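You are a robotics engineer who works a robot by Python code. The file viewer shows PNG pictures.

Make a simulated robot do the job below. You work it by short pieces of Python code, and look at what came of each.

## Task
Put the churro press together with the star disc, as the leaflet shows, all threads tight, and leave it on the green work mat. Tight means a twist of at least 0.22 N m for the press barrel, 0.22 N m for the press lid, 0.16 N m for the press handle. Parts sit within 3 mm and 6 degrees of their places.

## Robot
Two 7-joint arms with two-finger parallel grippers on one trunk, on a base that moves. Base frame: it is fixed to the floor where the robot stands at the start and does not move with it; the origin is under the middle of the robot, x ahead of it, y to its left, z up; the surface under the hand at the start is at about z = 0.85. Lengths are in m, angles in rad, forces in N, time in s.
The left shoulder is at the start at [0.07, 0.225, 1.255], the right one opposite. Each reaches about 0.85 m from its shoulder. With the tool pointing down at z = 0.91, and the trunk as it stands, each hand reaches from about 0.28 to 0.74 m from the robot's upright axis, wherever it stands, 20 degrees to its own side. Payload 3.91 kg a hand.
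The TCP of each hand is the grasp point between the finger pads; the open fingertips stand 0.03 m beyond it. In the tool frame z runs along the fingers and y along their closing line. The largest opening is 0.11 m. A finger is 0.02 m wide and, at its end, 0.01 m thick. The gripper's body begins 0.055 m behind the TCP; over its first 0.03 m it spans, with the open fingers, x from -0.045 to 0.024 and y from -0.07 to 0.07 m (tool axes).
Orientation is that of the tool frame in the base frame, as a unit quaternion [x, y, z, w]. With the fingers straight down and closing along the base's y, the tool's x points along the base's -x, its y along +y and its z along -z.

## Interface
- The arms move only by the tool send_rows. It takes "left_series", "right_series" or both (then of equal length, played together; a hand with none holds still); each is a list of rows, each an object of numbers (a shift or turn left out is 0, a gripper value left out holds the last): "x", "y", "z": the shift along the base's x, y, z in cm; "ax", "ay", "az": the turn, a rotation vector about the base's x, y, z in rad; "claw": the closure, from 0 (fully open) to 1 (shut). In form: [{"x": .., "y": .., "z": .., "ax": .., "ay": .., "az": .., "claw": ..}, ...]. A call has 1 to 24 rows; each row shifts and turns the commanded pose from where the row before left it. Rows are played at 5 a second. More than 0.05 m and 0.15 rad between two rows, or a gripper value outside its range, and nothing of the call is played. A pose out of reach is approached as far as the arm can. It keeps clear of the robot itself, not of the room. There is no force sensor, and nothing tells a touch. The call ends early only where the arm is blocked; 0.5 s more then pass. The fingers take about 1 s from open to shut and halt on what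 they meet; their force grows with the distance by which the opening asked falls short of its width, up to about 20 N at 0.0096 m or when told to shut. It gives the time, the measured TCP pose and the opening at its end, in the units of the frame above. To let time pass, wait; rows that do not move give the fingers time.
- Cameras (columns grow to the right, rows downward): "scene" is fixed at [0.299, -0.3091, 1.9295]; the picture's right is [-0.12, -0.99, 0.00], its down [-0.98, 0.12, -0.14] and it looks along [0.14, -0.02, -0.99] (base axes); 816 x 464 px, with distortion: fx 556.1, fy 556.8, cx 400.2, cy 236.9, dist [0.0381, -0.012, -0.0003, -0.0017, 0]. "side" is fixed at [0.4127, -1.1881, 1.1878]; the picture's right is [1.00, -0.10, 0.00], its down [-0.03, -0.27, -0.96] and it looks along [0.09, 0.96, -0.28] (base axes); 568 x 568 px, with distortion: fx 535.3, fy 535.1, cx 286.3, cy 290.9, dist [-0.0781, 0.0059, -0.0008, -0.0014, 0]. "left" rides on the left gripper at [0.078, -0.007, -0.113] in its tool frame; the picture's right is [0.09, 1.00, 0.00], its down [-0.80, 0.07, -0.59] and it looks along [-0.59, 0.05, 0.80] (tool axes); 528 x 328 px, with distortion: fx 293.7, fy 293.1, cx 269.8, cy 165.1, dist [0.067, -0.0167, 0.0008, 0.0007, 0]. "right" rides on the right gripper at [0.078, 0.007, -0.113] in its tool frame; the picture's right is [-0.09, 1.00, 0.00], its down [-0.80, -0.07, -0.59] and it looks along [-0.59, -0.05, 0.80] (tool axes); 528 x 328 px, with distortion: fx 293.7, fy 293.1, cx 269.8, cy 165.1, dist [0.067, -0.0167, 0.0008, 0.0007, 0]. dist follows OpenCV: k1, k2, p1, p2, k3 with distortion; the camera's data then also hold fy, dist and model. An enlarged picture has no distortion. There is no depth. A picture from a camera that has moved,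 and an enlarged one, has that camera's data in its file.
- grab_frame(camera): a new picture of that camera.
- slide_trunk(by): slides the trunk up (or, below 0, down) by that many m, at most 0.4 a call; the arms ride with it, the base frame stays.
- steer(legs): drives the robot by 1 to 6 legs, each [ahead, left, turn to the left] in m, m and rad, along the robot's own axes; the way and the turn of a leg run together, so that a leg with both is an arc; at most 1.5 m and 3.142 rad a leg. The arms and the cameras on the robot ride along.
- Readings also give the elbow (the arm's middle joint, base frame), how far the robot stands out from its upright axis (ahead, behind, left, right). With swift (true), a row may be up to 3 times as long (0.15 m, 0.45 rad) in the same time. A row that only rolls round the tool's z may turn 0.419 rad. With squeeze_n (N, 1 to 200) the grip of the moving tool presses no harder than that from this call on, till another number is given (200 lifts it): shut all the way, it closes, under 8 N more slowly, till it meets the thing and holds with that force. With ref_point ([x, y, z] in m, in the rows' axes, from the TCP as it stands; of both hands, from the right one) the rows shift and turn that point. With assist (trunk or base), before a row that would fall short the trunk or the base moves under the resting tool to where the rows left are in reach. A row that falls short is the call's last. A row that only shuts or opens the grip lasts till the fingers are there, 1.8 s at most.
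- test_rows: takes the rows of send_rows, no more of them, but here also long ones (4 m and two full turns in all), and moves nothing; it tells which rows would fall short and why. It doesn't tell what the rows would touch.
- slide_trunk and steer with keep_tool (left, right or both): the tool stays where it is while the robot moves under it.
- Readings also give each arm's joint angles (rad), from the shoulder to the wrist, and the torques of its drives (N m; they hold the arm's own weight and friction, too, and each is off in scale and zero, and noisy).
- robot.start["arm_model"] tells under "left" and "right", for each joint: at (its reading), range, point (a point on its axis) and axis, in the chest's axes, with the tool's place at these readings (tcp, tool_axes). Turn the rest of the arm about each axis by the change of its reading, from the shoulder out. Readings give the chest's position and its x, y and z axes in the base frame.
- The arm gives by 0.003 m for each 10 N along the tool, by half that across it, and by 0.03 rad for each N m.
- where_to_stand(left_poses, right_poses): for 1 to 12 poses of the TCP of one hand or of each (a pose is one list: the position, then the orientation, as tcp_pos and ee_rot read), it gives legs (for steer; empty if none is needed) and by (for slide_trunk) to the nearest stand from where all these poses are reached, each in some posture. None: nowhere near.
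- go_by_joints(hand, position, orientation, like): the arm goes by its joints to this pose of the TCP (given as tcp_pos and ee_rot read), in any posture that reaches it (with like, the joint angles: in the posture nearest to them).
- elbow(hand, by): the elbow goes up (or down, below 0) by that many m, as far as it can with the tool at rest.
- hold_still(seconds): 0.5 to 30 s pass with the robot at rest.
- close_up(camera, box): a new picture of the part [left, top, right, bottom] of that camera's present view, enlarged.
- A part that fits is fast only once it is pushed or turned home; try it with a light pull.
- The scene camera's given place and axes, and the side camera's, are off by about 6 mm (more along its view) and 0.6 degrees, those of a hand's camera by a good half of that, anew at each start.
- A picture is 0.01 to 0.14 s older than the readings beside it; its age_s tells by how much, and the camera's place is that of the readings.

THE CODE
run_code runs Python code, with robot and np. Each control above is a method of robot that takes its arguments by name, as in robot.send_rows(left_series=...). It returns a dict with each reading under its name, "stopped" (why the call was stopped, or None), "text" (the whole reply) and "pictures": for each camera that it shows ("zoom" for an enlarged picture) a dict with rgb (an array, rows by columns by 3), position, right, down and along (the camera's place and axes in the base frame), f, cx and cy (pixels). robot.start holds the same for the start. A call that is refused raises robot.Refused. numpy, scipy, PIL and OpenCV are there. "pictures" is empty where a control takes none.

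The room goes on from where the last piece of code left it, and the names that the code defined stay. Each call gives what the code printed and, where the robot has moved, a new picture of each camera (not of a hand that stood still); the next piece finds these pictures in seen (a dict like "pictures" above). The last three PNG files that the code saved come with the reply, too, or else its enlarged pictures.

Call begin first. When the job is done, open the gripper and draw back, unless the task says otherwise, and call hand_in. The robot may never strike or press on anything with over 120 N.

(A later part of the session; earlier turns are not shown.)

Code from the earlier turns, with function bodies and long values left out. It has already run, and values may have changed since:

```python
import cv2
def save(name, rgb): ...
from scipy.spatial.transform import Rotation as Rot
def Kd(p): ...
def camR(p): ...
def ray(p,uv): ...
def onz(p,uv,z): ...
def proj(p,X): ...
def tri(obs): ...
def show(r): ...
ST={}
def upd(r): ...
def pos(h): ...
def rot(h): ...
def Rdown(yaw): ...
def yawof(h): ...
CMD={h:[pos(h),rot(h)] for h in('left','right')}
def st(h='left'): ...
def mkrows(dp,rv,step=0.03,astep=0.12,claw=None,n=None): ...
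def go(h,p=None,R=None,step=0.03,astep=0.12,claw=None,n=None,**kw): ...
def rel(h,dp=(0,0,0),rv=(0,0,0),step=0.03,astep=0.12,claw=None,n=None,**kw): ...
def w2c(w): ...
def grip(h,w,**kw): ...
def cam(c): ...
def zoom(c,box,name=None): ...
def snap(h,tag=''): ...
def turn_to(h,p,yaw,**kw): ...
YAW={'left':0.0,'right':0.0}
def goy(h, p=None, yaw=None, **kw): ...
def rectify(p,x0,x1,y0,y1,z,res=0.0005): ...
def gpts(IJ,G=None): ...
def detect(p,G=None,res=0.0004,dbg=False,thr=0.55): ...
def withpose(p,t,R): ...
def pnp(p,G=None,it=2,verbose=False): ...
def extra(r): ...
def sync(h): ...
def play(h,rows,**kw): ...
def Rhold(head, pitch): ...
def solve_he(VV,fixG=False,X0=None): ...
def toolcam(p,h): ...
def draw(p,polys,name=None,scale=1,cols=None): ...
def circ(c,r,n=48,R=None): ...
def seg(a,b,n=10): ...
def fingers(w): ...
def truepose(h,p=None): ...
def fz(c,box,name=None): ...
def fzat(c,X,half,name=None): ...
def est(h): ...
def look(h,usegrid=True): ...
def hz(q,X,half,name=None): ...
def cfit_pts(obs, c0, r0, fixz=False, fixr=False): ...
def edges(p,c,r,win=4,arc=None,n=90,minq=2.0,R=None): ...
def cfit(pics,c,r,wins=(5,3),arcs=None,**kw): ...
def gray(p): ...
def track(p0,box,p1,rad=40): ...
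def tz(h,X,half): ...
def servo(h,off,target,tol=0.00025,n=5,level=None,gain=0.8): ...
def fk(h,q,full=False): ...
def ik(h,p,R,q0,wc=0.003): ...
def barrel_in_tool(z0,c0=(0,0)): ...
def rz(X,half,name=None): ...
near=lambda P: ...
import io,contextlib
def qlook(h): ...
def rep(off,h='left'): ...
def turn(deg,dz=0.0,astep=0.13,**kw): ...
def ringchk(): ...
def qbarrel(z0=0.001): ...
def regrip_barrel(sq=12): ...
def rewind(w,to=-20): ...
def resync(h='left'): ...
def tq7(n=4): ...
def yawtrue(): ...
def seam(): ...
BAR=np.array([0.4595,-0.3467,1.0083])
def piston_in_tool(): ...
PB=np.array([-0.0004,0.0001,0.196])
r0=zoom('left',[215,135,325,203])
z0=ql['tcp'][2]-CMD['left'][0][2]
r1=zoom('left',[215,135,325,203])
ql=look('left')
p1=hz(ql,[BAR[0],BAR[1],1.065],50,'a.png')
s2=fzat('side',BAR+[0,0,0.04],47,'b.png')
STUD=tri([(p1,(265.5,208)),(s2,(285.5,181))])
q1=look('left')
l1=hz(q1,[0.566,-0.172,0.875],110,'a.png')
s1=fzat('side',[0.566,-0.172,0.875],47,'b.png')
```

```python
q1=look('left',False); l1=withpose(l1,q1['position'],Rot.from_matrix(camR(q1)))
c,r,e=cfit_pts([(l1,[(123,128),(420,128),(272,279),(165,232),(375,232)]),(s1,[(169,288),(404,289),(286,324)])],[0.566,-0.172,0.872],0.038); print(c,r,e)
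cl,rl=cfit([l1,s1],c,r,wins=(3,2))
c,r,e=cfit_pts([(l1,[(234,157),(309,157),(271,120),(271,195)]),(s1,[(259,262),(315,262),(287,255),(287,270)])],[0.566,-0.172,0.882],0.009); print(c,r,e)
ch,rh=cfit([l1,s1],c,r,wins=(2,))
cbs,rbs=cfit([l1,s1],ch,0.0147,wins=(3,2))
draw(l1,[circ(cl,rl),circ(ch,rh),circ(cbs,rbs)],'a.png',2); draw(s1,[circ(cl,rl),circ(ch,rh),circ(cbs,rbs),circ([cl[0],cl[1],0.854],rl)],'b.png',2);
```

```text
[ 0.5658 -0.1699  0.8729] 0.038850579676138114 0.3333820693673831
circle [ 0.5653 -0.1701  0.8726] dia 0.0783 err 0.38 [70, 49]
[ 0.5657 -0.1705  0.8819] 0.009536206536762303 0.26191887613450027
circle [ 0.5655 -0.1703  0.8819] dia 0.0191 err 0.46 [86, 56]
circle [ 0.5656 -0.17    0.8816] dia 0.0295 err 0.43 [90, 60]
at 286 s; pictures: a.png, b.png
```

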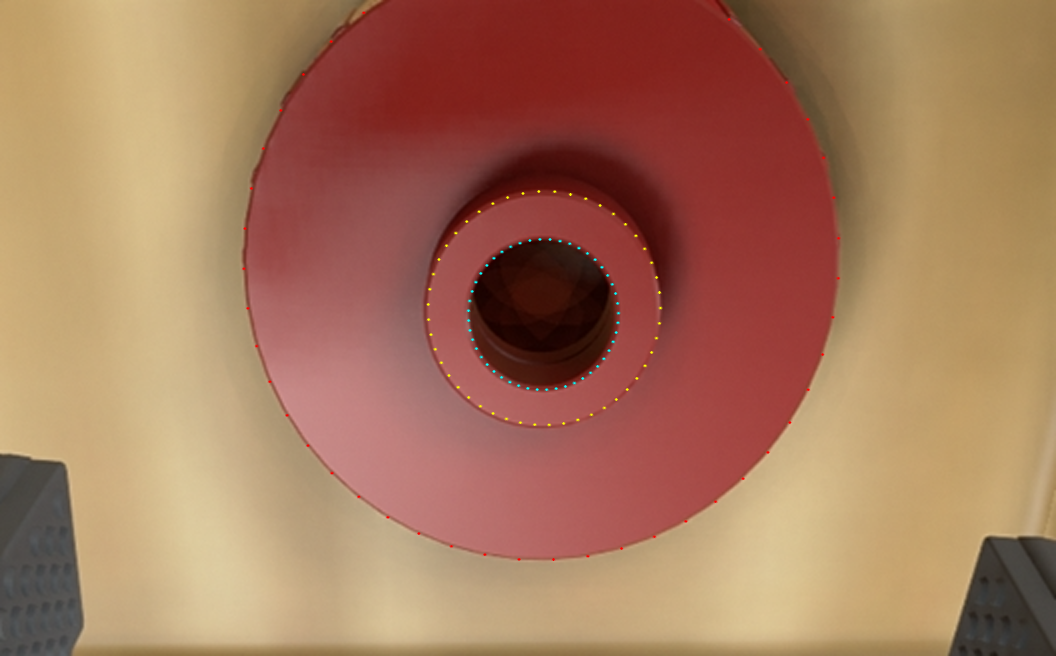

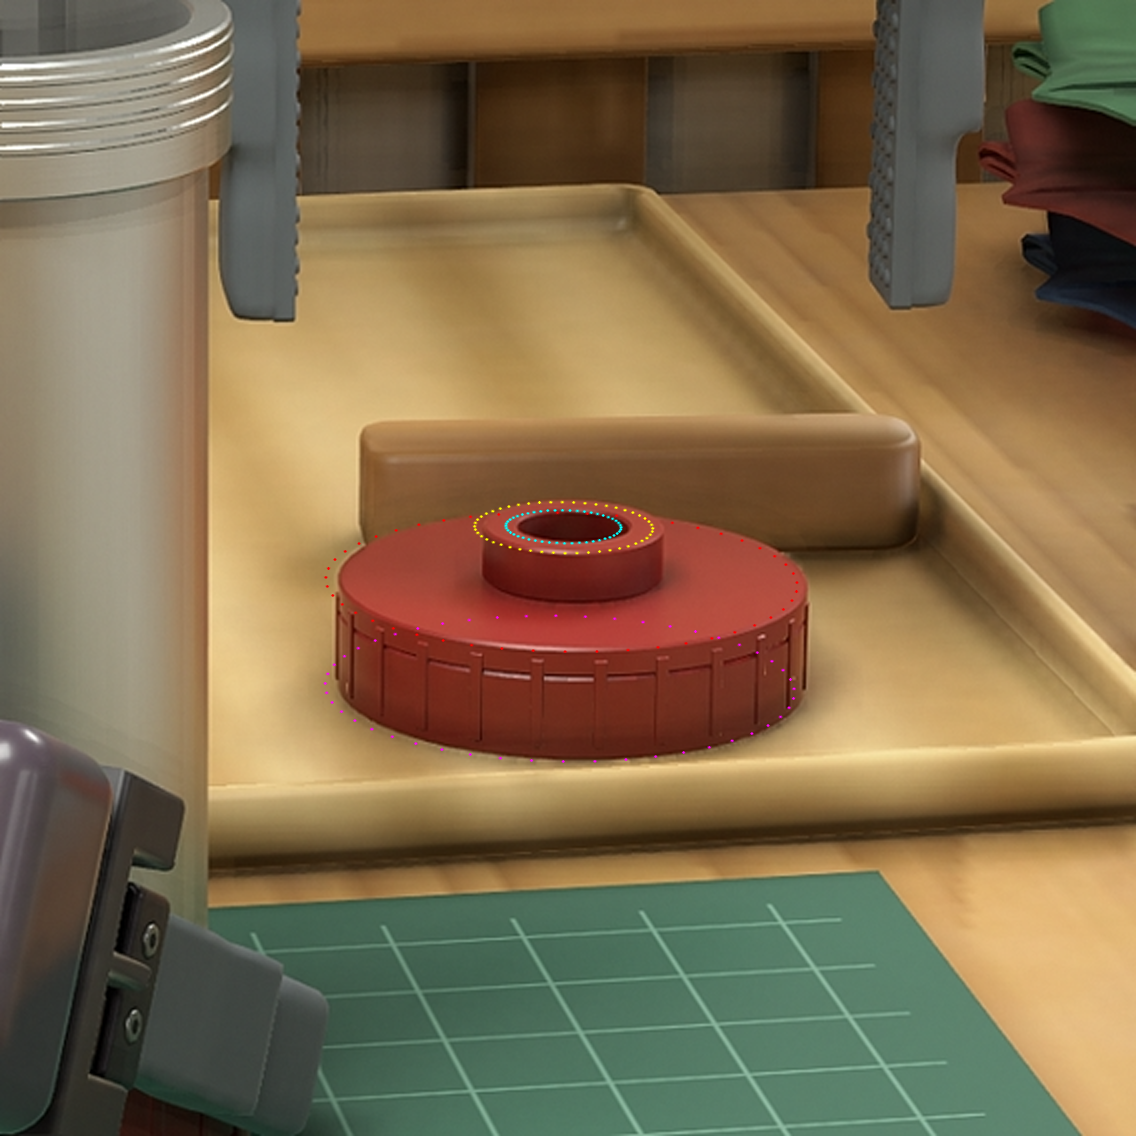

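```python
def lid_in_tool(z0=0.015,verbose=False):
    t1=tz('left',[0,0,z0],125)
    with contextlib.redirect_stdout(io.StringIO()):
        c,r=cfit([t1],np.array([0,0,z0]),0.039,wins=(9,3),fixr=True,arcs=[lambda P:P[0]<0.02])
        c2,r2=cfit([t1],c+[0,0,-0.009],0.0149,wins=(4,2),fixr=True,fixz=True)
    if verbose: print(c*1e3,c2*1e3); draw(t1,[circ(c,0.039),circ(c2,0.0149)],'a.png',2)
    return c
goy('left',[0.5655,-0.1702,0.92],claw=w2c(0.092),step=0.02); goy('left',[0.5655,-0.1702,0.8885],step=0.01); st()
c=lid_in_tool(verbose=True); s1=fzat('side',[0.566,-0.172,0.885],47,'b.png')
```

```text
left pos [ 0.5661 -0.171   0.8877] yaw -90.5 z [-0.0042  0.0043 -1.    ] w 0.0916 | cmd-meas mm [-0.6  0.8  0.8] rot [-0.0029 -0.0021  0.0085]
   q [ 1.716  0.325 -2.213  1.279 -1.031  0.291  0.981] tq [19.11  3.08  5.19 -2.02 -0.32  0.02  0.12] stopped None t 288.0
[ 0.2699  0.5959 14.398 ] [0.7117 0.7246 5.398 ]
at 288 s; pictures: scene, left, side, a.png, b.png
```

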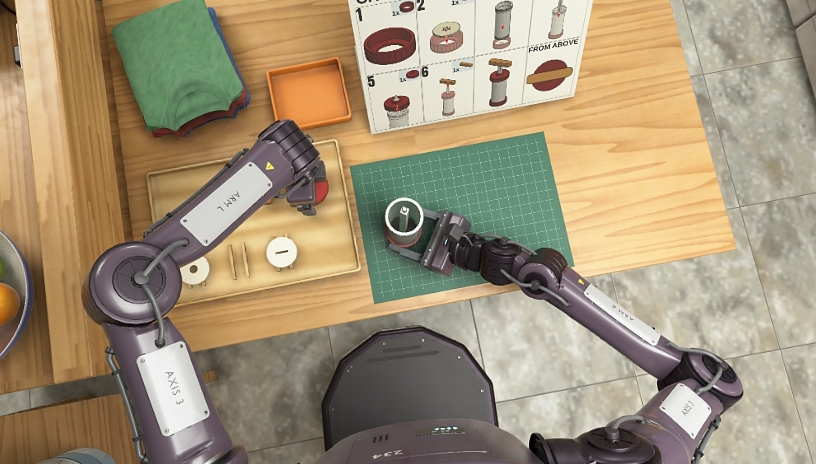

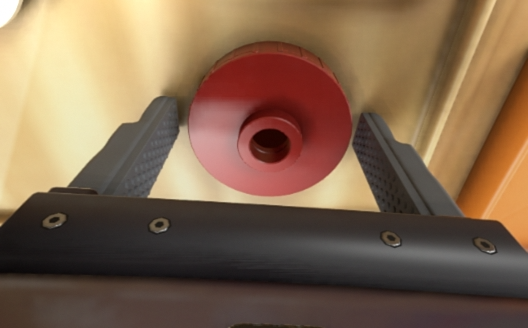

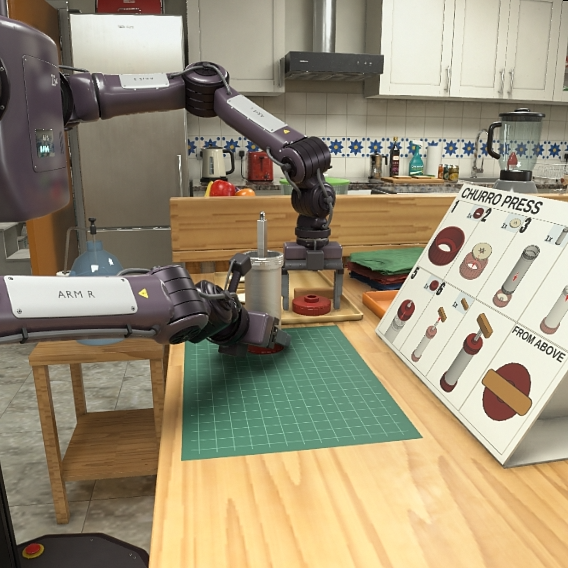

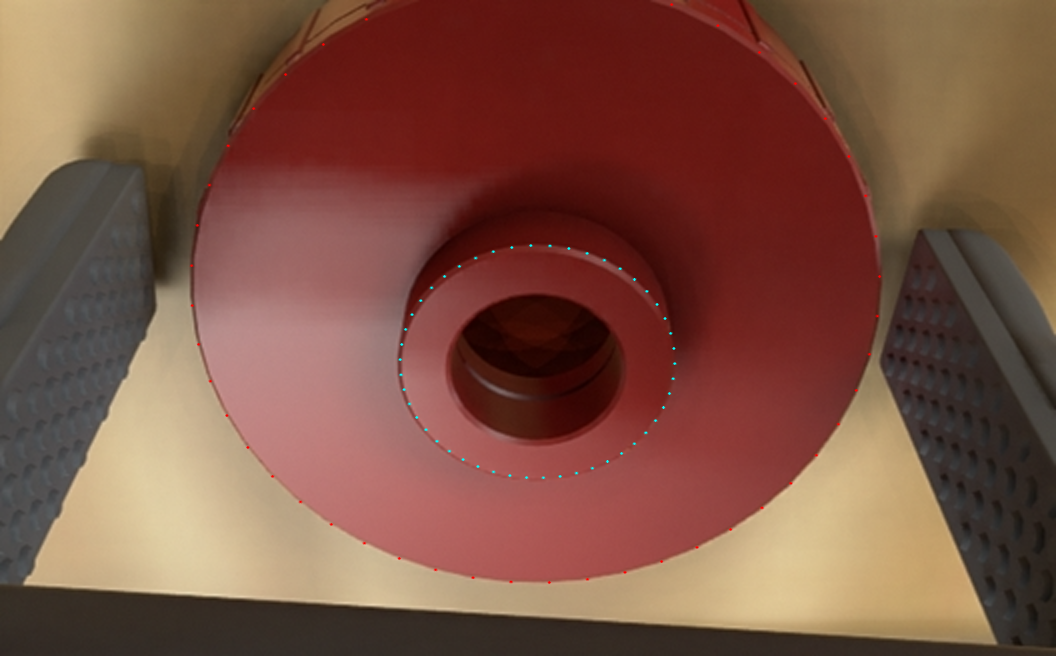

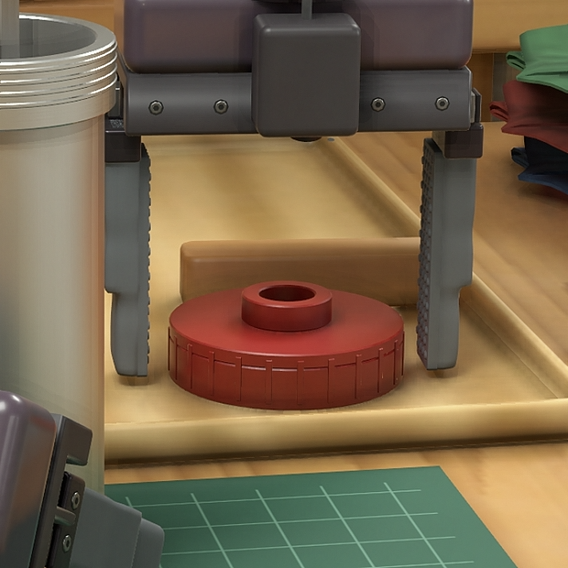

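```python
rel('left',[0.0006,0.0003,0],[-0.002,-0.002,0])
grip('left',0.083); grip('left',0.0,squeeze_n=7.5); grip('left',0.0,squeeze_n=14); st()
rel('left',[0,0,0.01],n=2); rel('left',[0,0,0.04],step=0.015)
c=lid_in_tool(verbose=True)
goy('left',[0.53,-0.19,1.13],step=0.03)
goy('left',[BAR[0],BAR[1],1.13],-20,step=0.025); st()
c=lid_in_tool(verbose=True); LT=c.copy()
ql=rep(LT); s2=fzat('side',BAR+[0,0,0.07],55)
X=ql['tcp']+ql['R'].apply(LT); draw(s2,[circ(X,0.039),circ(X-[0,0,0.0187],0.039),[STUD]],'b.png',2);
```

```text
left pos [ 0.5661 -0.1705  0.8872] yaw -90.5 z [-0.0014 -0.0042 -1.    ] w 0.0769 | cmd-meas mm [0.  0.6 1.3] rot [ 0.0036 -0.0012  0.0085]
   q [ 1.716  0.333 -2.211  1.283 -1.026  0.291  0.976] tq [19.7   1.66  5.48 -2.87 -0.33  0.05  0.02] stopped None t 290.9
[ 0.1761 -0.1272 14.9185] [0.1523 0.2847 5.9185]
left pos [ 0.4589 -0.3477  1.1291] yaw -20.2 z [-0.0016  0.0023 -1.    ] w 0.0768 | cmd-meas mm [0.6 1.  0.9] rot [-0.0027 -0.0021  0.0029]
   q [ 2.229  0.08  -1.937  1.56  -1.274  0.656  2.674] tq [15.58  6.51  5.22 -4.68 -0.39  0.    0.06] stopped None t 297.1
[ 0.4257 -0.0511 14.7297] [ 0.3471 -0.069   5.7297]
cmd z 1.1300 true-cmd z -0.62 pt [ 0.46   -0.3472  1.1147] axis [-0.0034 -0.0001] yaw -20.4 True tq [15.58  6.51 -4.68  0.06] w 0.0768
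at 297 s; pictures: scene, left, side, a.png, b.png
```

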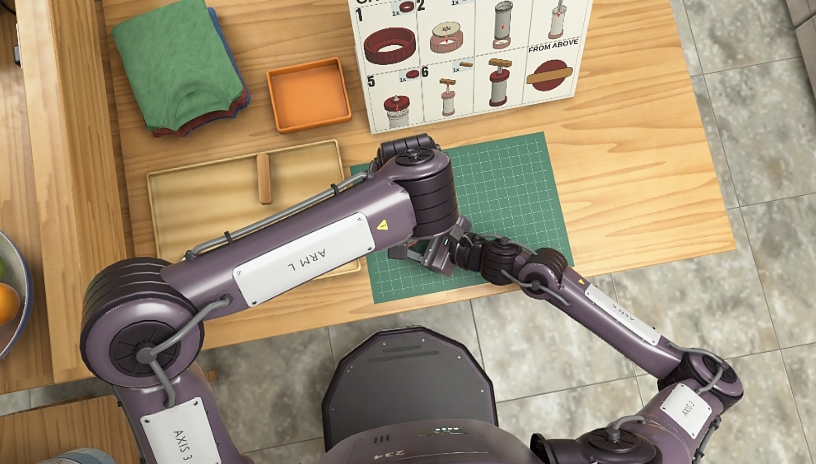

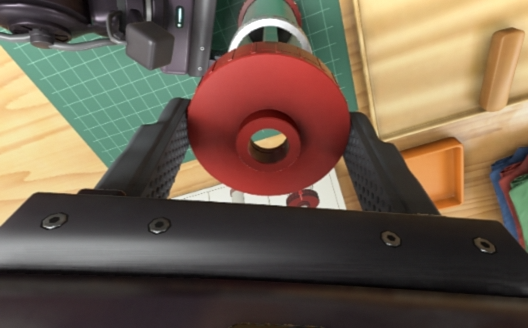

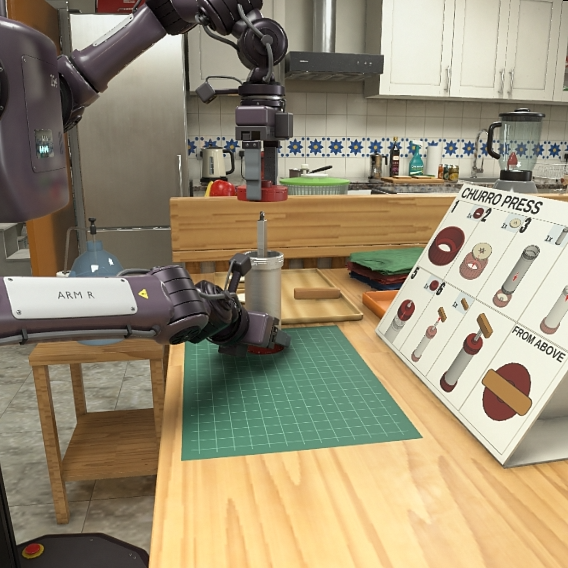

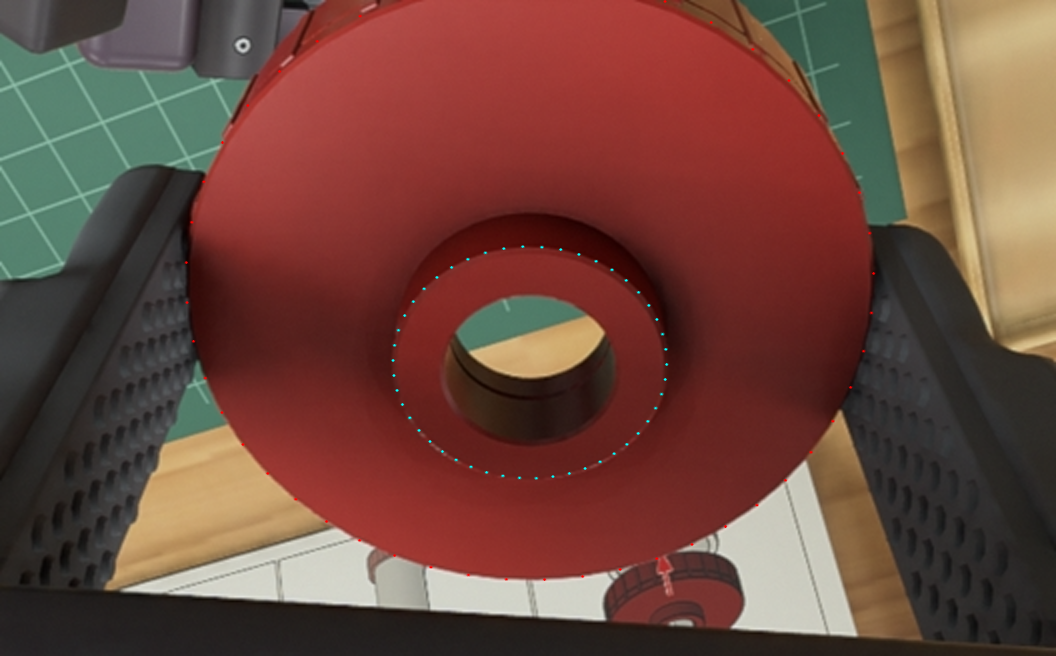

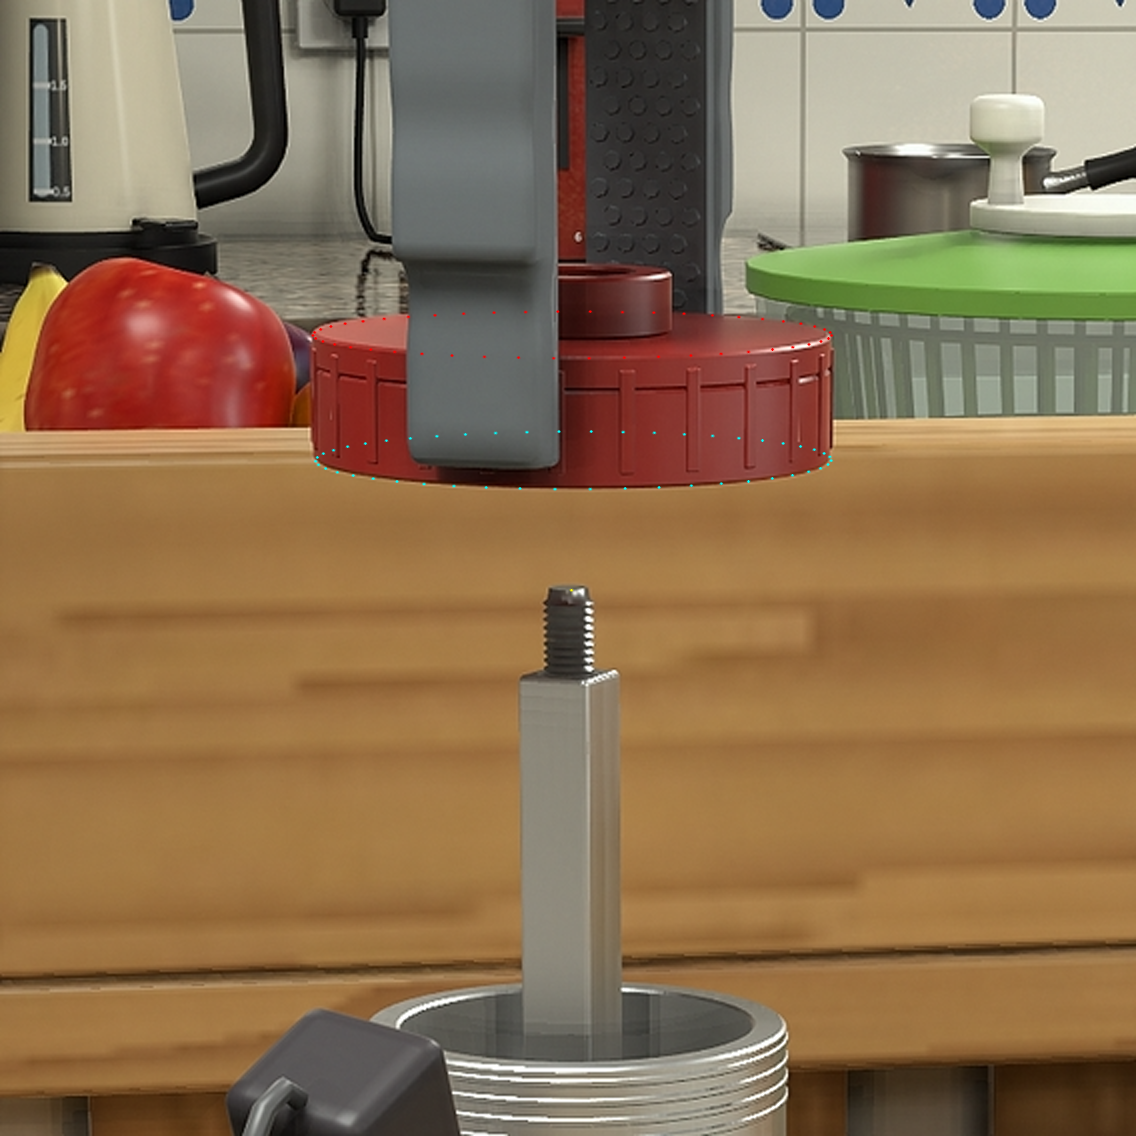

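```python
rel('left',[-0.0006,0.0007,-0.03],[0,-0.002,0],step=0.01)
ql=servo('left',LT,[0.4593,-0.3465,1.074],tol=0.0003,n=4); z0=ql['tcp'][2]-CMD['left'][0][2]
for k in range(6):
    rel('left',[0,0,-0.0025]); ql=rep(LT)
    if ql['grid'] and ql['tcp'][2]-CMD['left'][0][2]-z0>0.0015: print('blocked'); break
c=lid_in_tool(verbose=True); s2=fzat('side',BAR+[0,0,0.04],55,'b.png')
```

```text
grid (33, 33) true-est [ 0.3707 -0.1773 -0.5126] rot [ 1.4179  0.0978 -1.6298]
  err mm [  0.3778  -0.4261 -10.6064] axis [0.0047 0.0036] True
grid (36, 36) true-est [ 0.4424 -0.0957  0.321 ] rot [ 0.6891 -0.3144 -2.4486]
  err mm [-0.7719  0.6777  0.1132] axis [0.0039 0.0021] True
grid (34, 34) true-est [ 0.5344 -0.1336 -0.5706] rot [ 0.6417 -0.2135 -2.0066]
  err mm [-0.2681 -0.4521  0.2098] axis [0.0048 0.0019] True
grid (36, 36) true-est [ 0.6995  0.3483 -0.5403] rot [-0.0194 -1.061  -1.9125]
  err mm [-0.3239 -0.7459  0.0956] axis [0.0046 0.0014] True
cmd z 1.0872 true-cmd z -0.11 pt [ 0.4589 -0.3468  1.0723] axis [0.0049 0.0017] yaw -20.3 True tq [15.06  6.14 -3.84  0.11] w 0.0768
cmd z 1.0847 true-cmd z -0.57 pt [ 0.4594 -0.347   1.0693] axis [0.0043 0.0019] yaw -20.3 True tq [15.36  6.28 -3.35  0.14] w 0.0768
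cmd z 1.0822 true-cmd z 0.02 pt [ 0.4586 -0.3469  1.0674] axis [0.005  0.0019] yaw -20.3 True tq [14.94  6.64 -3.93  0.05] w 0.0768
cmd z 1.0797 true-cmd z -0.19 pt [ 0.4592 -0.347   1.0647] axis [0.0047 0.003 ] yaw -20.3 True tq [15.25  5.88 -4.36  0.1 ] w 0.0768
cmd z 1.0772 true-cmd z -0.30 pt [ 0.4593 -0.3468  1.0621] axis [0.0046 0.0025] yaw -20.3 True tq [15.66  5.38 -4.08  0.02] w 0.0768
cmd z 1.0747 true-cmd z -0.37 pt [ 0.4595 -0.3465  1.0595] axis [0.0042 0.002 ] yaw -20.3 True tq [14.99  5.37 -4.25  0.03] w 0.0768
[ 0.4516 -0.0674 14.7199] [ 0.3522 -0.075   5.7199]
at 303 s; pictures: scene, left, side, a.png, b.png
```

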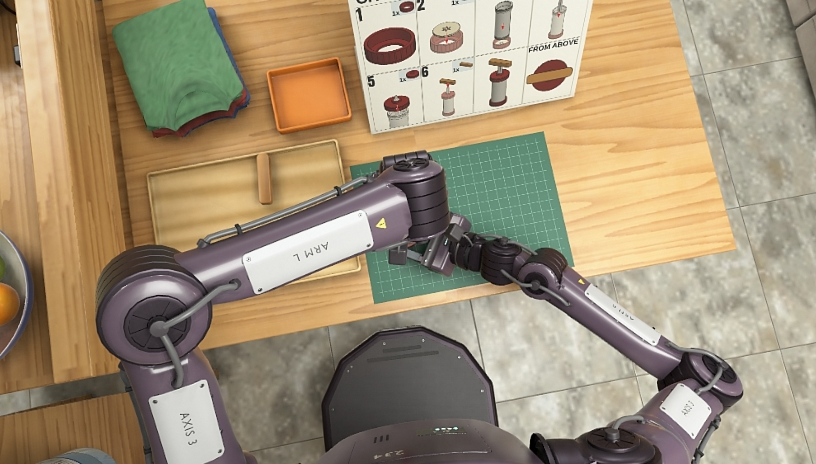

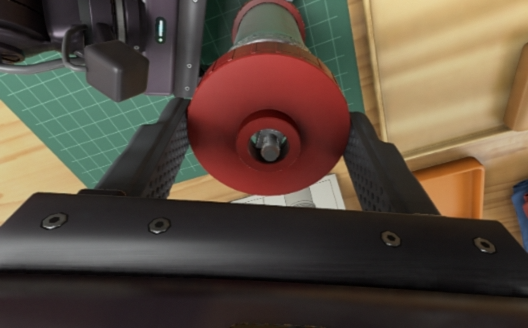

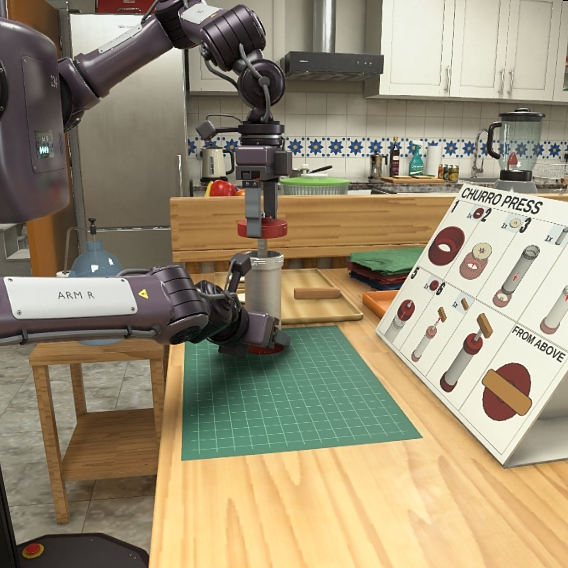

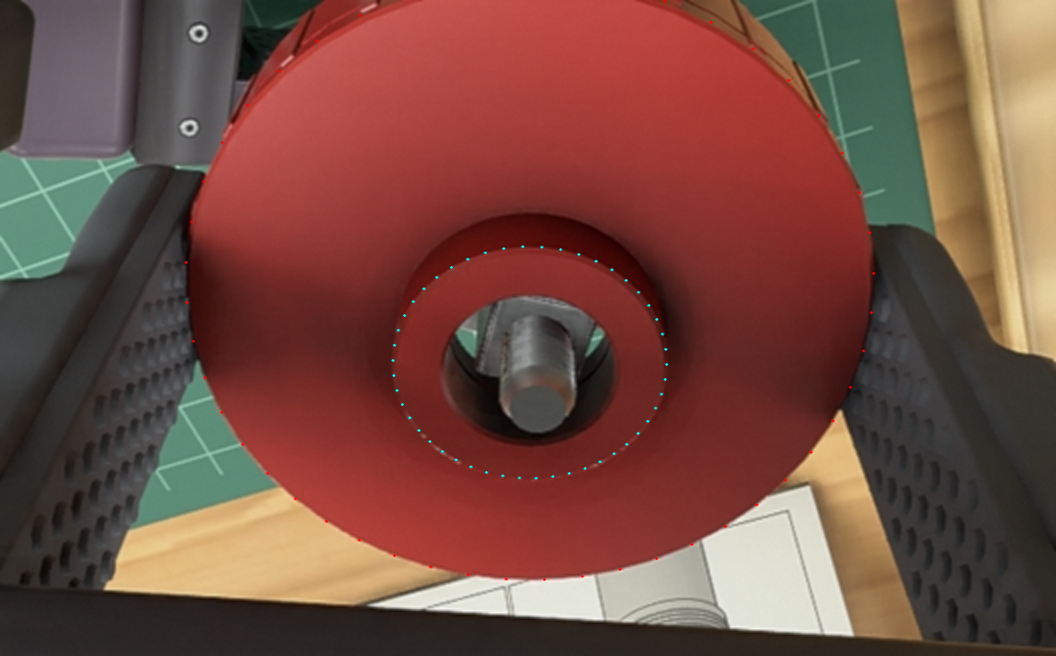

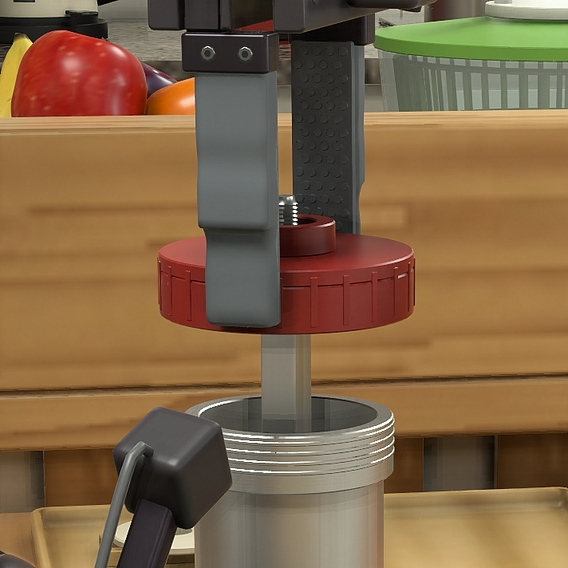

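```python
rel('left',[0.0002,0.0005,-0.0285],step=0.007); ql=rep(LT); z0=ql['tcp'][2]-CMD['left'][0][2]
s2=fzat('side',BAR+[0,0,0.02],47,'b.png'); t1=tz('left',[0,0,0.0],125); save('c.png',t1['rgb'])
for k in range(8):
    rel('left',[0,0,-0.002]); ql=rep(LT)
    if ql['grid'] and ql['tcp'][2]-CMD['left'][0][2]-z0>0.0013: print('blocked'); break
c=lid_in_tool(); print(c); s2=fzat('side',BAR+[0,0,0.02],47,'a.png')
```

```text
cmd z 1.0462 true-cmd z -0.58 pt [ 0.4594 -0.3454  1.0308] axis [0.0043 0.0028] yaw -20.3 True tq [16.12  5.86 -3.54  0.05] w 0.0768
cmd z 1.0442 true-cmd z -0.59 pt [ 0.4586 -0.3455  1.0288] axis [0.0053 0.0023] yaw -20.3 True tq [15.65  6.22 -3.57  0.06] w 0.0768
cmd z 1.0422 true-cmd z -1.13 pt [ 0.4584 -0.3457  1.0263] axis [0.007  0.0019] yaw -20.4 True tq [15.75  5.08 -4.03  0.06] w 0.0768
cmd z 1.0402 true-cmd z -1.19 pt [ 0.4587 -0.3457  1.0242] axis [0.0065 0.0012] yaw -20.3 True tq [15.23  5.26 -3.3   0.03] w 0.0769
cmd z 1.0382 true-cmd z -0.94 pt [ 0.4591 -0.3457  1.0225] axis [0.0039 0.0005] yaw -20.3 True tq [14.35  5.81 -2.27  0.07] w 0.0768
cmd z 1.0362 true-cmd z 1.21 pt [ 0.4587 -0.3459  1.0226] axis [0.0056 0.001 ] yaw -20.3 True tq [12.55  4.07 -2.11  0.  ] w 0.0768
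blocked
[ 0.0004 -0.0001  0.0147]
at 308 s; pictures: scene, left, side, b.png, c.png, a.png
```

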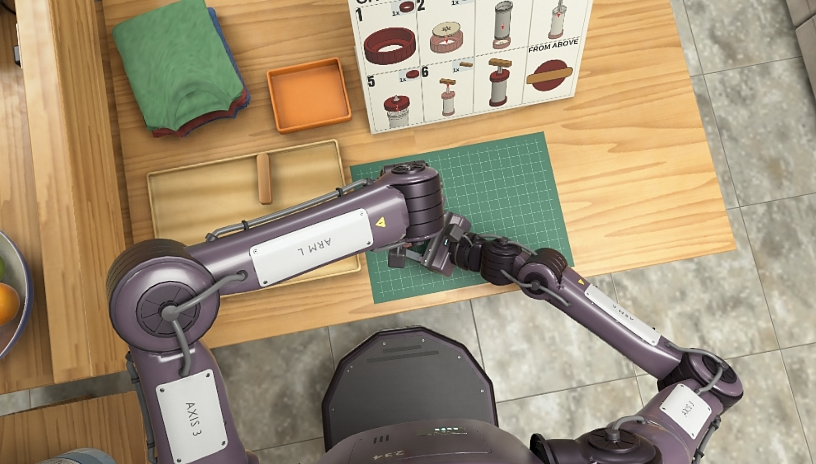

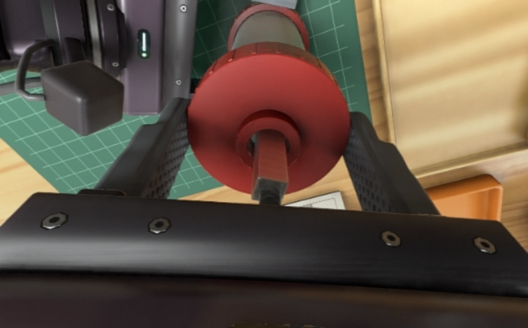

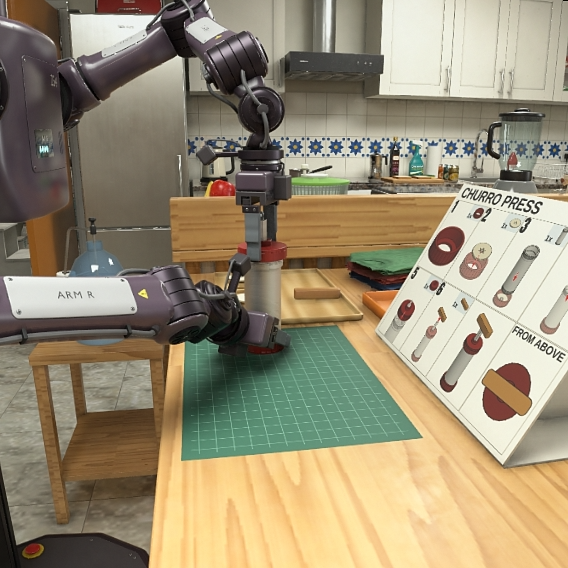

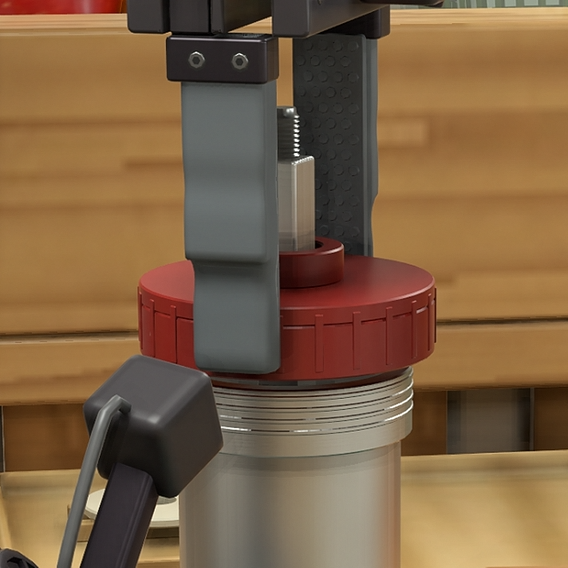

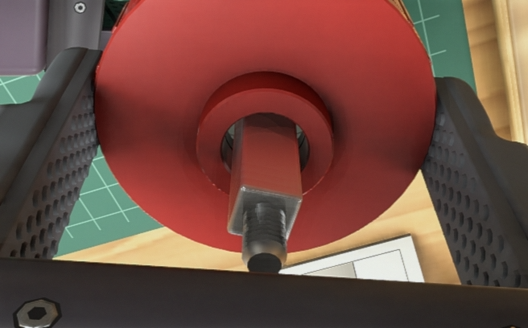

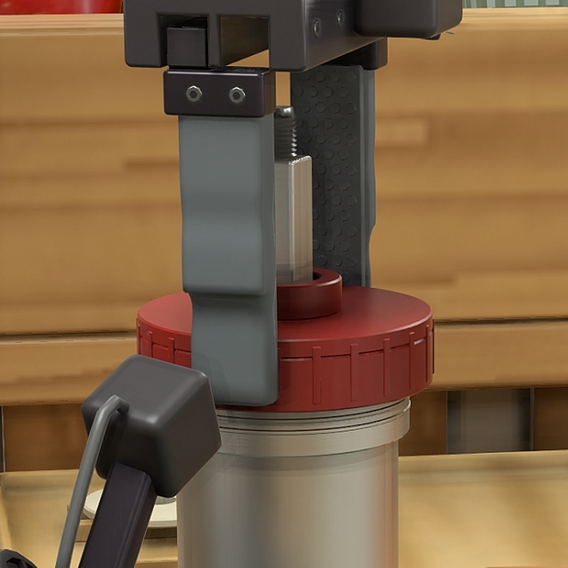

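```python
rel('left',[0.0003,-0.0003,0.0003])
for k in range(7):
    turn(-44,-0.003*44/360*(k>0)); ql=rep(LT)
    if abs(ST['left_joint torques'][6])>0.25: break
c=lid_in_tool(); print(c); s2=fzat('side',BAR+[0,0,0.02],47,'a.png')
```

```text
cmd z 1.0365 true-cmd z 0.47 pt [ 0.4593 -0.3458  1.0222] axis [ 0.0035 -0.003 ] yaw -63.6 True tq [13.98  5.43 -3.64 -0.01] w 0.0768
cmd z 1.0361 true-cmd z 0.47 pt [ 0.4598 -0.346   1.0218] axis [-0.0018 -0.005 ] yaw -107.6 True tq [13.46  5.99 -3.9  -0.03] w 0.0768
cmd z 1.0357 true-cmd z 0.43 pt [ 0.4598 -0.3463  1.0214] axis [-0.0062 -0.0043] yaw -151.4 True tq [12.51  6.41 -2.95 -0.01] w 0.0768
cmd z 1.0354 true-cmd z 0.48 pt [ 0.4596 -0.3466  1.0211] axis [-0.0029 -0.0009] yaw 164.8 True tq [12.57  6.24 -3.83  0.  ] w 0.0768
cmd z 1.0350 true-cmd z 0.29 pt [ 0.459  -0.3463  1.0205] axis [-0.0015  0.0006] yaw 120.4 True tq [13.    5.86 -3.89  0.  ] w 0.0768
cmd z 1.0346 true-cmd z 0.49 pt [ 0.4594 -0.3464  1.0204] axis [-0.0024  0.0046] yaw 76.4 True tq [13.03  6.66 -3.73 -0.06] w 0.0768
cmd z 1.0343 true-cmd z 0.38 pt [ 0.459  -0.346   1.0199] axis [0.0036 0.0031] yaw 32.5 True tq [11.78  6.23 -2.87 -0.08] w 0.0768
[ 0.0001 -0.0001  0.015 ]
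at 319 s; pictures: scene, left, side, a.png
```

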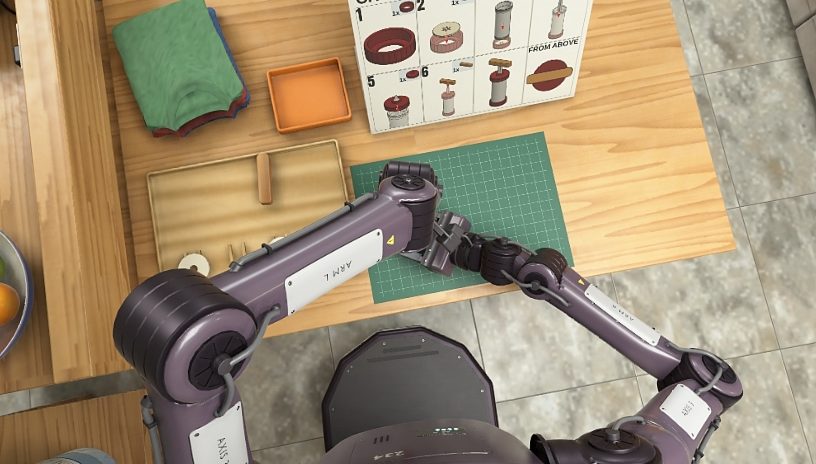

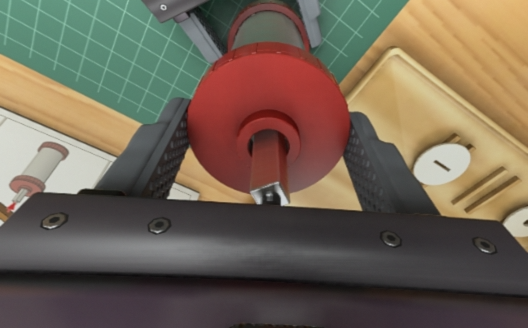

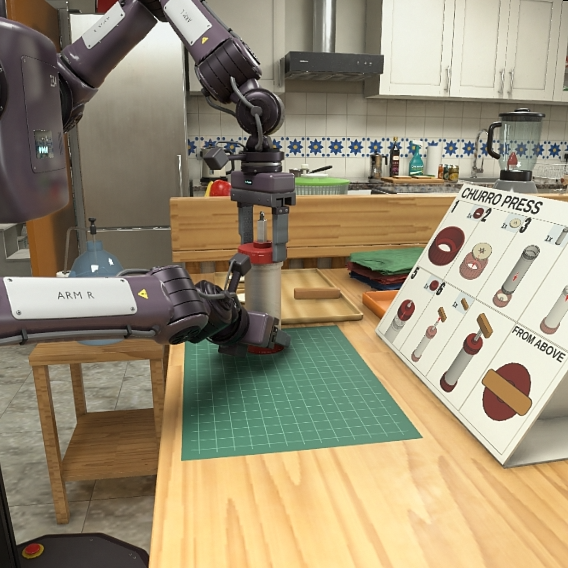

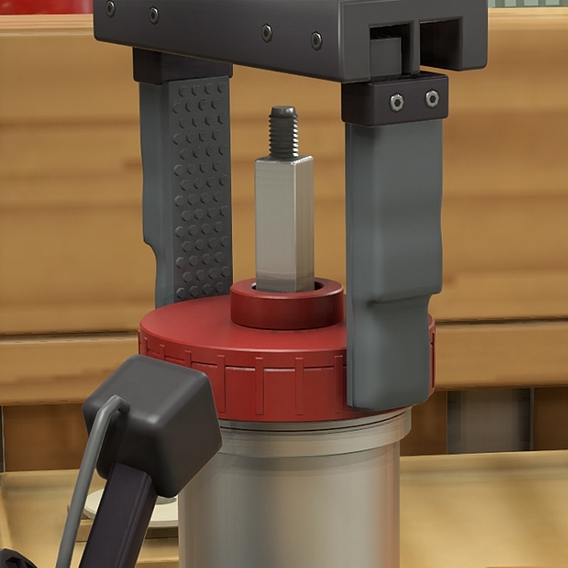

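```python
def regrip_lid(sq=12,zt=0.017):
    z=0.015
    for k in range(3):
        c=lid_in_tool(z); print('in tool',c*1e3)
        if np.abs(c[:2]).max()<0.0006 and abs(c[2]-zt)<0.001: break
        rel('left',rot('left').apply([c[0],c[1],c[2]-zt])*0.9); z=zt
    grip('left',0.0,squeeze_n=sq); c=lid_in_tool(z); print('held',c*1e3); return c
rel('left',[0,0,0.001])
tot=307; hit=False
for s in range(2):
    rewind(0.088); resync(); LT=regrip_lid(); resync(); ql=rep(LT)
    for k in range(7):
        turn(-44,-0.003*44/360); tot+=44; ql=rep(LT)
        if ST['left_joint torques'][6]<-0.2: hit=True; break
    if hit: break
print(tot,hit); c=lid_in_tool(0.017); print(c); s2=fzat('side',BAR+[0,0,0.02],47,'a.png')
```

```text
in tool [ 0.0061 -0.4413 12.4661]
in tool [ 0.6595  0.3697 15.3734]
in tool [-0.5816 -0.4026 17.6954]
held [-0.0892 -0.1027 17.225 ]
cmd z 1.0372 true-cmd z -0.04 pt [ 0.4592 -0.3463  1.02  ] axis [0.0031 0.0033] yaw -20.3 True tq [15.65  5.42 -3.08  0.01] w 0.0776
cmd z 1.0369 true-cmd z 0.04 pt [ 0.4594 -0.3463  1.0197] axis [0.0035 0.0012] yaw -63.9 True tq [16.68  6.34 -3.66  0.  ] w 0.0776
cmd z 1.0365 true-cmd z 0.42 pt [ 0.4589 -0.3466  1.0197] axis [ 0.0051 -0.0017] yaw -107.9 True tq [16.69  6.8  -4.4   0.01] w 0.0776
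cmd z 1.0361 true-cmd z 0.60 pt [ 0.4588 -0.3465  1.0195] axis [ 0.0014 -0.0032] yaw -151.9 True tq [16.87  8.42 -4.19  0.05] w 0.0776
cmd z 1.0358 true-cmd z 0.35 pt [ 0.4579 -0.3465  1.0189] axis [-0.0017 -0.0002] yaw 164.1 True tq [16.27  7.41 -4.72 -0.04] w 0.0776
cmd z 1.0354 true-cmd z 0.23 pt [ 0.4581 -0.3461  1.0184] axis [0.0011 0.006 ] yaw 120.0 True tq [16.06  8.57 -5.35  0.08] w 0.0776
cmd z 1.0350 true-cmd z 0.35 pt [ 0.4583 -0.346   1.0182] axis [0.0041 0.0061] yaw 76.2 True tq [15.92  7.25 -4.72  0.02] w 0.0776
cmd z 1.0347 true-cmd z 0.11 pt [ 0.4581 -0.3461  1.0176] axis [0.0052 0.0018] yaw 32.3 True tq [15.08  7.12 -4.48  0.03] w 0.0776
in tool [-0.203  -0.1986 16.7687]
held [ 0.002  -0.0742 17.3547]
cmd z 1.0348 true-cmd z 0.02 pt [ 0.4594 -0.3463  1.0175] axis [ 0.0032 -0.0014] yaw -19.8 True tq [15.27  5.22 -2.71  0.01] w 0.0776
cmd z 1.0345 true-cmd z -0.03 pt [ 0.4593 -0.3462  1.0171] axis [ 0.0023 -0.0036] yaw -63.6 True tq [15.72  4.6  -3.31  0.04] w 0.0776
cmd z 1.0341 true-cmd z -0.02 pt [ 0.4594 -0.3463  1.0167] axis [-0.0006 -0.0015] yaw -107.4 True tq [14.56  5.16 -2.86  0.  ] w 0.0776
cmd z 1.0337 true-cmd z -0.05 pt [ 0.4594 -0.3466  1.0163] axis [-0.0015  0.0004] yaw -151.4 True tq [13.62  6.02 -3.46 -0.08] w 0.0776
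cmd z 1.0334 true-cmd z -0.12 pt [ 0.4592 -0.3467  1.0159] axis [-0.0045  0.0028] yaw 164.4 True tq [13.09  6.47 -3.83 -0.11] w 0.0776
cmd z 1.0330 true-cmd z -0.13 pt [ 0.4584 -0.3466  1.0155] axis [0.0032 0.0042] yaw 120.4 True tq [12.45  6.66 -2.97 -0.01] w 0.0776
cmd z 1.0326 true-cmd z -0.08 pt [ 0.4588 -0.3466  1.0152] axis [0.0031 0.0073] yaw 76.5 True tq [12.73  5.71 -3.78  0.  ] w 0.0776
cmd z 1.0323 true-cmd z -0.13 pt [ 0.4588 -0.3463  1.0148] axis [0.0033 0.0004] yaw 32.5 True tq [12.8   5.47 -3.77  0.  ] w 0.0776
923 False
[-0.0002 -0.      0.0175]
at 356 s; pictures: scene, side, a.png
```

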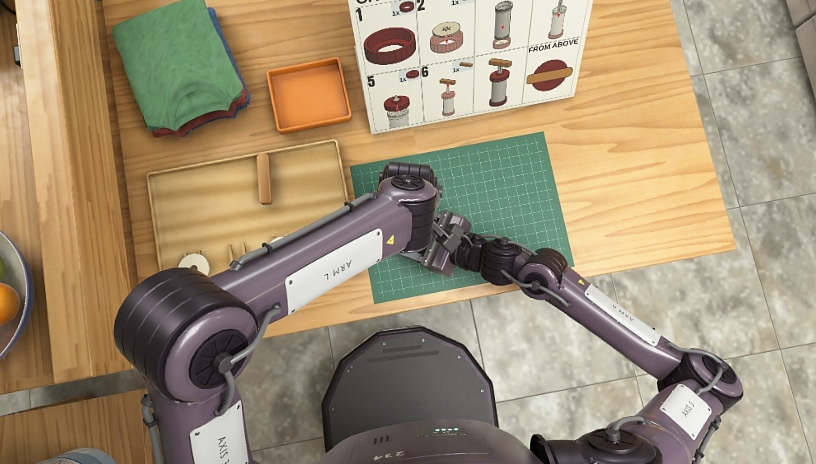

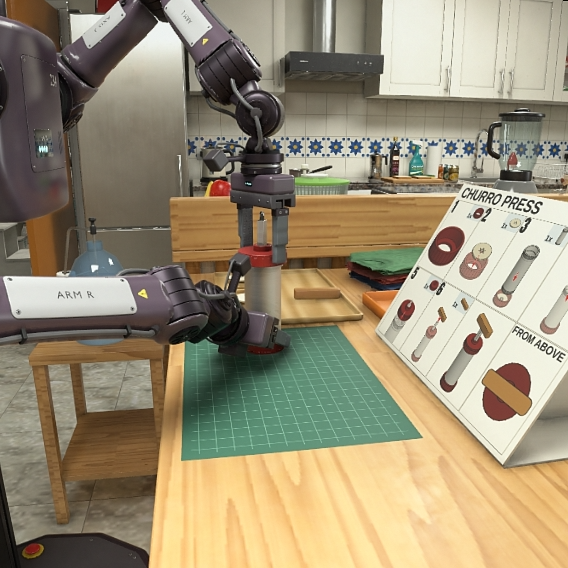

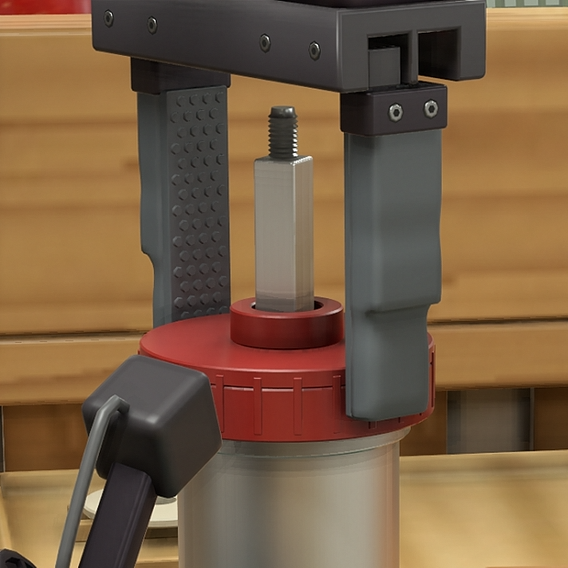

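```python
rewind(0.088); resync(); LT=regrip_lid(); resync(); ql=rep(LT)
def seam2():
    a=zoom('right',[230,150,340,218])['rgb']; b=fz('side',[238,235,288,285])['rgb']
    b=cv2.resize(np.asarray(b),(328,328),interpolation=cv2.INTER_AREA); c=zoom('left',[205,25,335,106])['rgb']
    return np.hstack([a,b,c])
for k in range(3):
    turn(-36,-0.003*36/360); ql=rep(LT)
    if ST['left_joint torques'][6]<-0.2: break
else:
  for k in range(14):
    turn(-7,-0.003*7/360); ql=rep(LT)
    if ST['left_joint torques'][6]<-0.2: break
print(YAW)
ims=[seam2()]
for k in range(8):
    turn(-3); t=tq7(2); lag,ql=yawtrue(); print(YAW['left'],'lag %.2f'%lag,t,'%.2f'%t.mean(),ST['left_width'],ST['right_width'])
    if k%2==1: ims.append(seam2())
    if t.mean()<-0.5: ims.append(seam2()); break
save('a.png',np.vstack(ims[:5]))
```

```text
in tool [-0.2146 -0.0506 14.9952]
in tool [-0.4177 -0.2482 16.309 ]
held [-0.6731 -0.1096 17.2304]
cmd z 1.0320 true-cmd z 0.00 pt [ 0.4599 -0.3465  1.0148] axis [0.0036 0.0052] yaw -19.9 True tq [16.16  5.52 -3.25  0.05] w 0.0766
cmd z 1.0317 true-cmd z -0.09 pt [ 0.4595 -0.3465  1.0144] axis [ 0.0077 -0.0014] yaw -55.9 True tq [15.    3.93 -3.72  0.02] w 0.0766
cmd z 1.0314 true-cmd z 0.05 pt [ 0.4597 -0.3473  1.0142] axis [0.004 0.001] yaw -91.5 True tq [14.91  6.39 -3.76 -0.04] w 0.0766
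cmd z 1.0311 true-cmd z 0.01 pt [ 0.4589 -0.3471  1.0139] axis [ 0.005  -0.0022] yaw -127.7 True tq [13.94  5.77 -3.1  -0.05] w 0.0766
cmd z 1.0310 true-cmd z -0.05 pt [ 0.4594 -0.3469  1.0138] axis [ 0.0005 -0.0039] yaw -134.5 True tq [14.36  5.49 -3.67  0.05] w 0.0766
cmd z 1.0310 true-cmd z -0.03 pt [ 0.459  -0.347   1.0137] axis [ 0.0019 -0.0037] yaw -141.5 True tq [14.52  5.6  -2.93  0.01] w 0.0766
cmd z 1.0309 true-cmd z -0.04 pt [ 0.4589 -0.347   1.0137] axis [ 0.0015 -0.0034] yaw -148.6 True tq [13.97  5.45 -3.15 -0.04] w 0.0766
cmd z 1.0309 true-cmd z -0.08 pt [ 0.459  -0.3468  1.0136] axis [ 0.0003 -0.0048] yaw -155.1 True tq [14.09  5.57 -2.63 -0.12] w 0.0766
cmd z 1.0308 true-cmd z 0.00 pt [ 0.4589 -0.3469  1.0136] axis [-0.0047 -0.0052] yaw -162.1 True tq [14.56  5.72 -3.24 -0.28] w 0.0766
{'left': -163, 'right': 0.0}
-166 lag 0.62 [-0.22 -0.22] -0.22 0.0766 0.07
-169 lag 0.73 [-0.27 -0.29] -0.28 0.0766 0.07
-172 lag 0.90 [-0.32 -0.32] -0.32 0.0766 0.07
-175 lag 0.61 [-0.33 -0.33] -0.33 0.0766 0.07
-178 lag 0.95 [-0.37 -0.37] -0.37 0.0766 0.07
-181 lag 1.18 [-0.59 -0.65] -0.62 0.0769 0.07
at 375 s; pictures: scene, left, side, a.png
```

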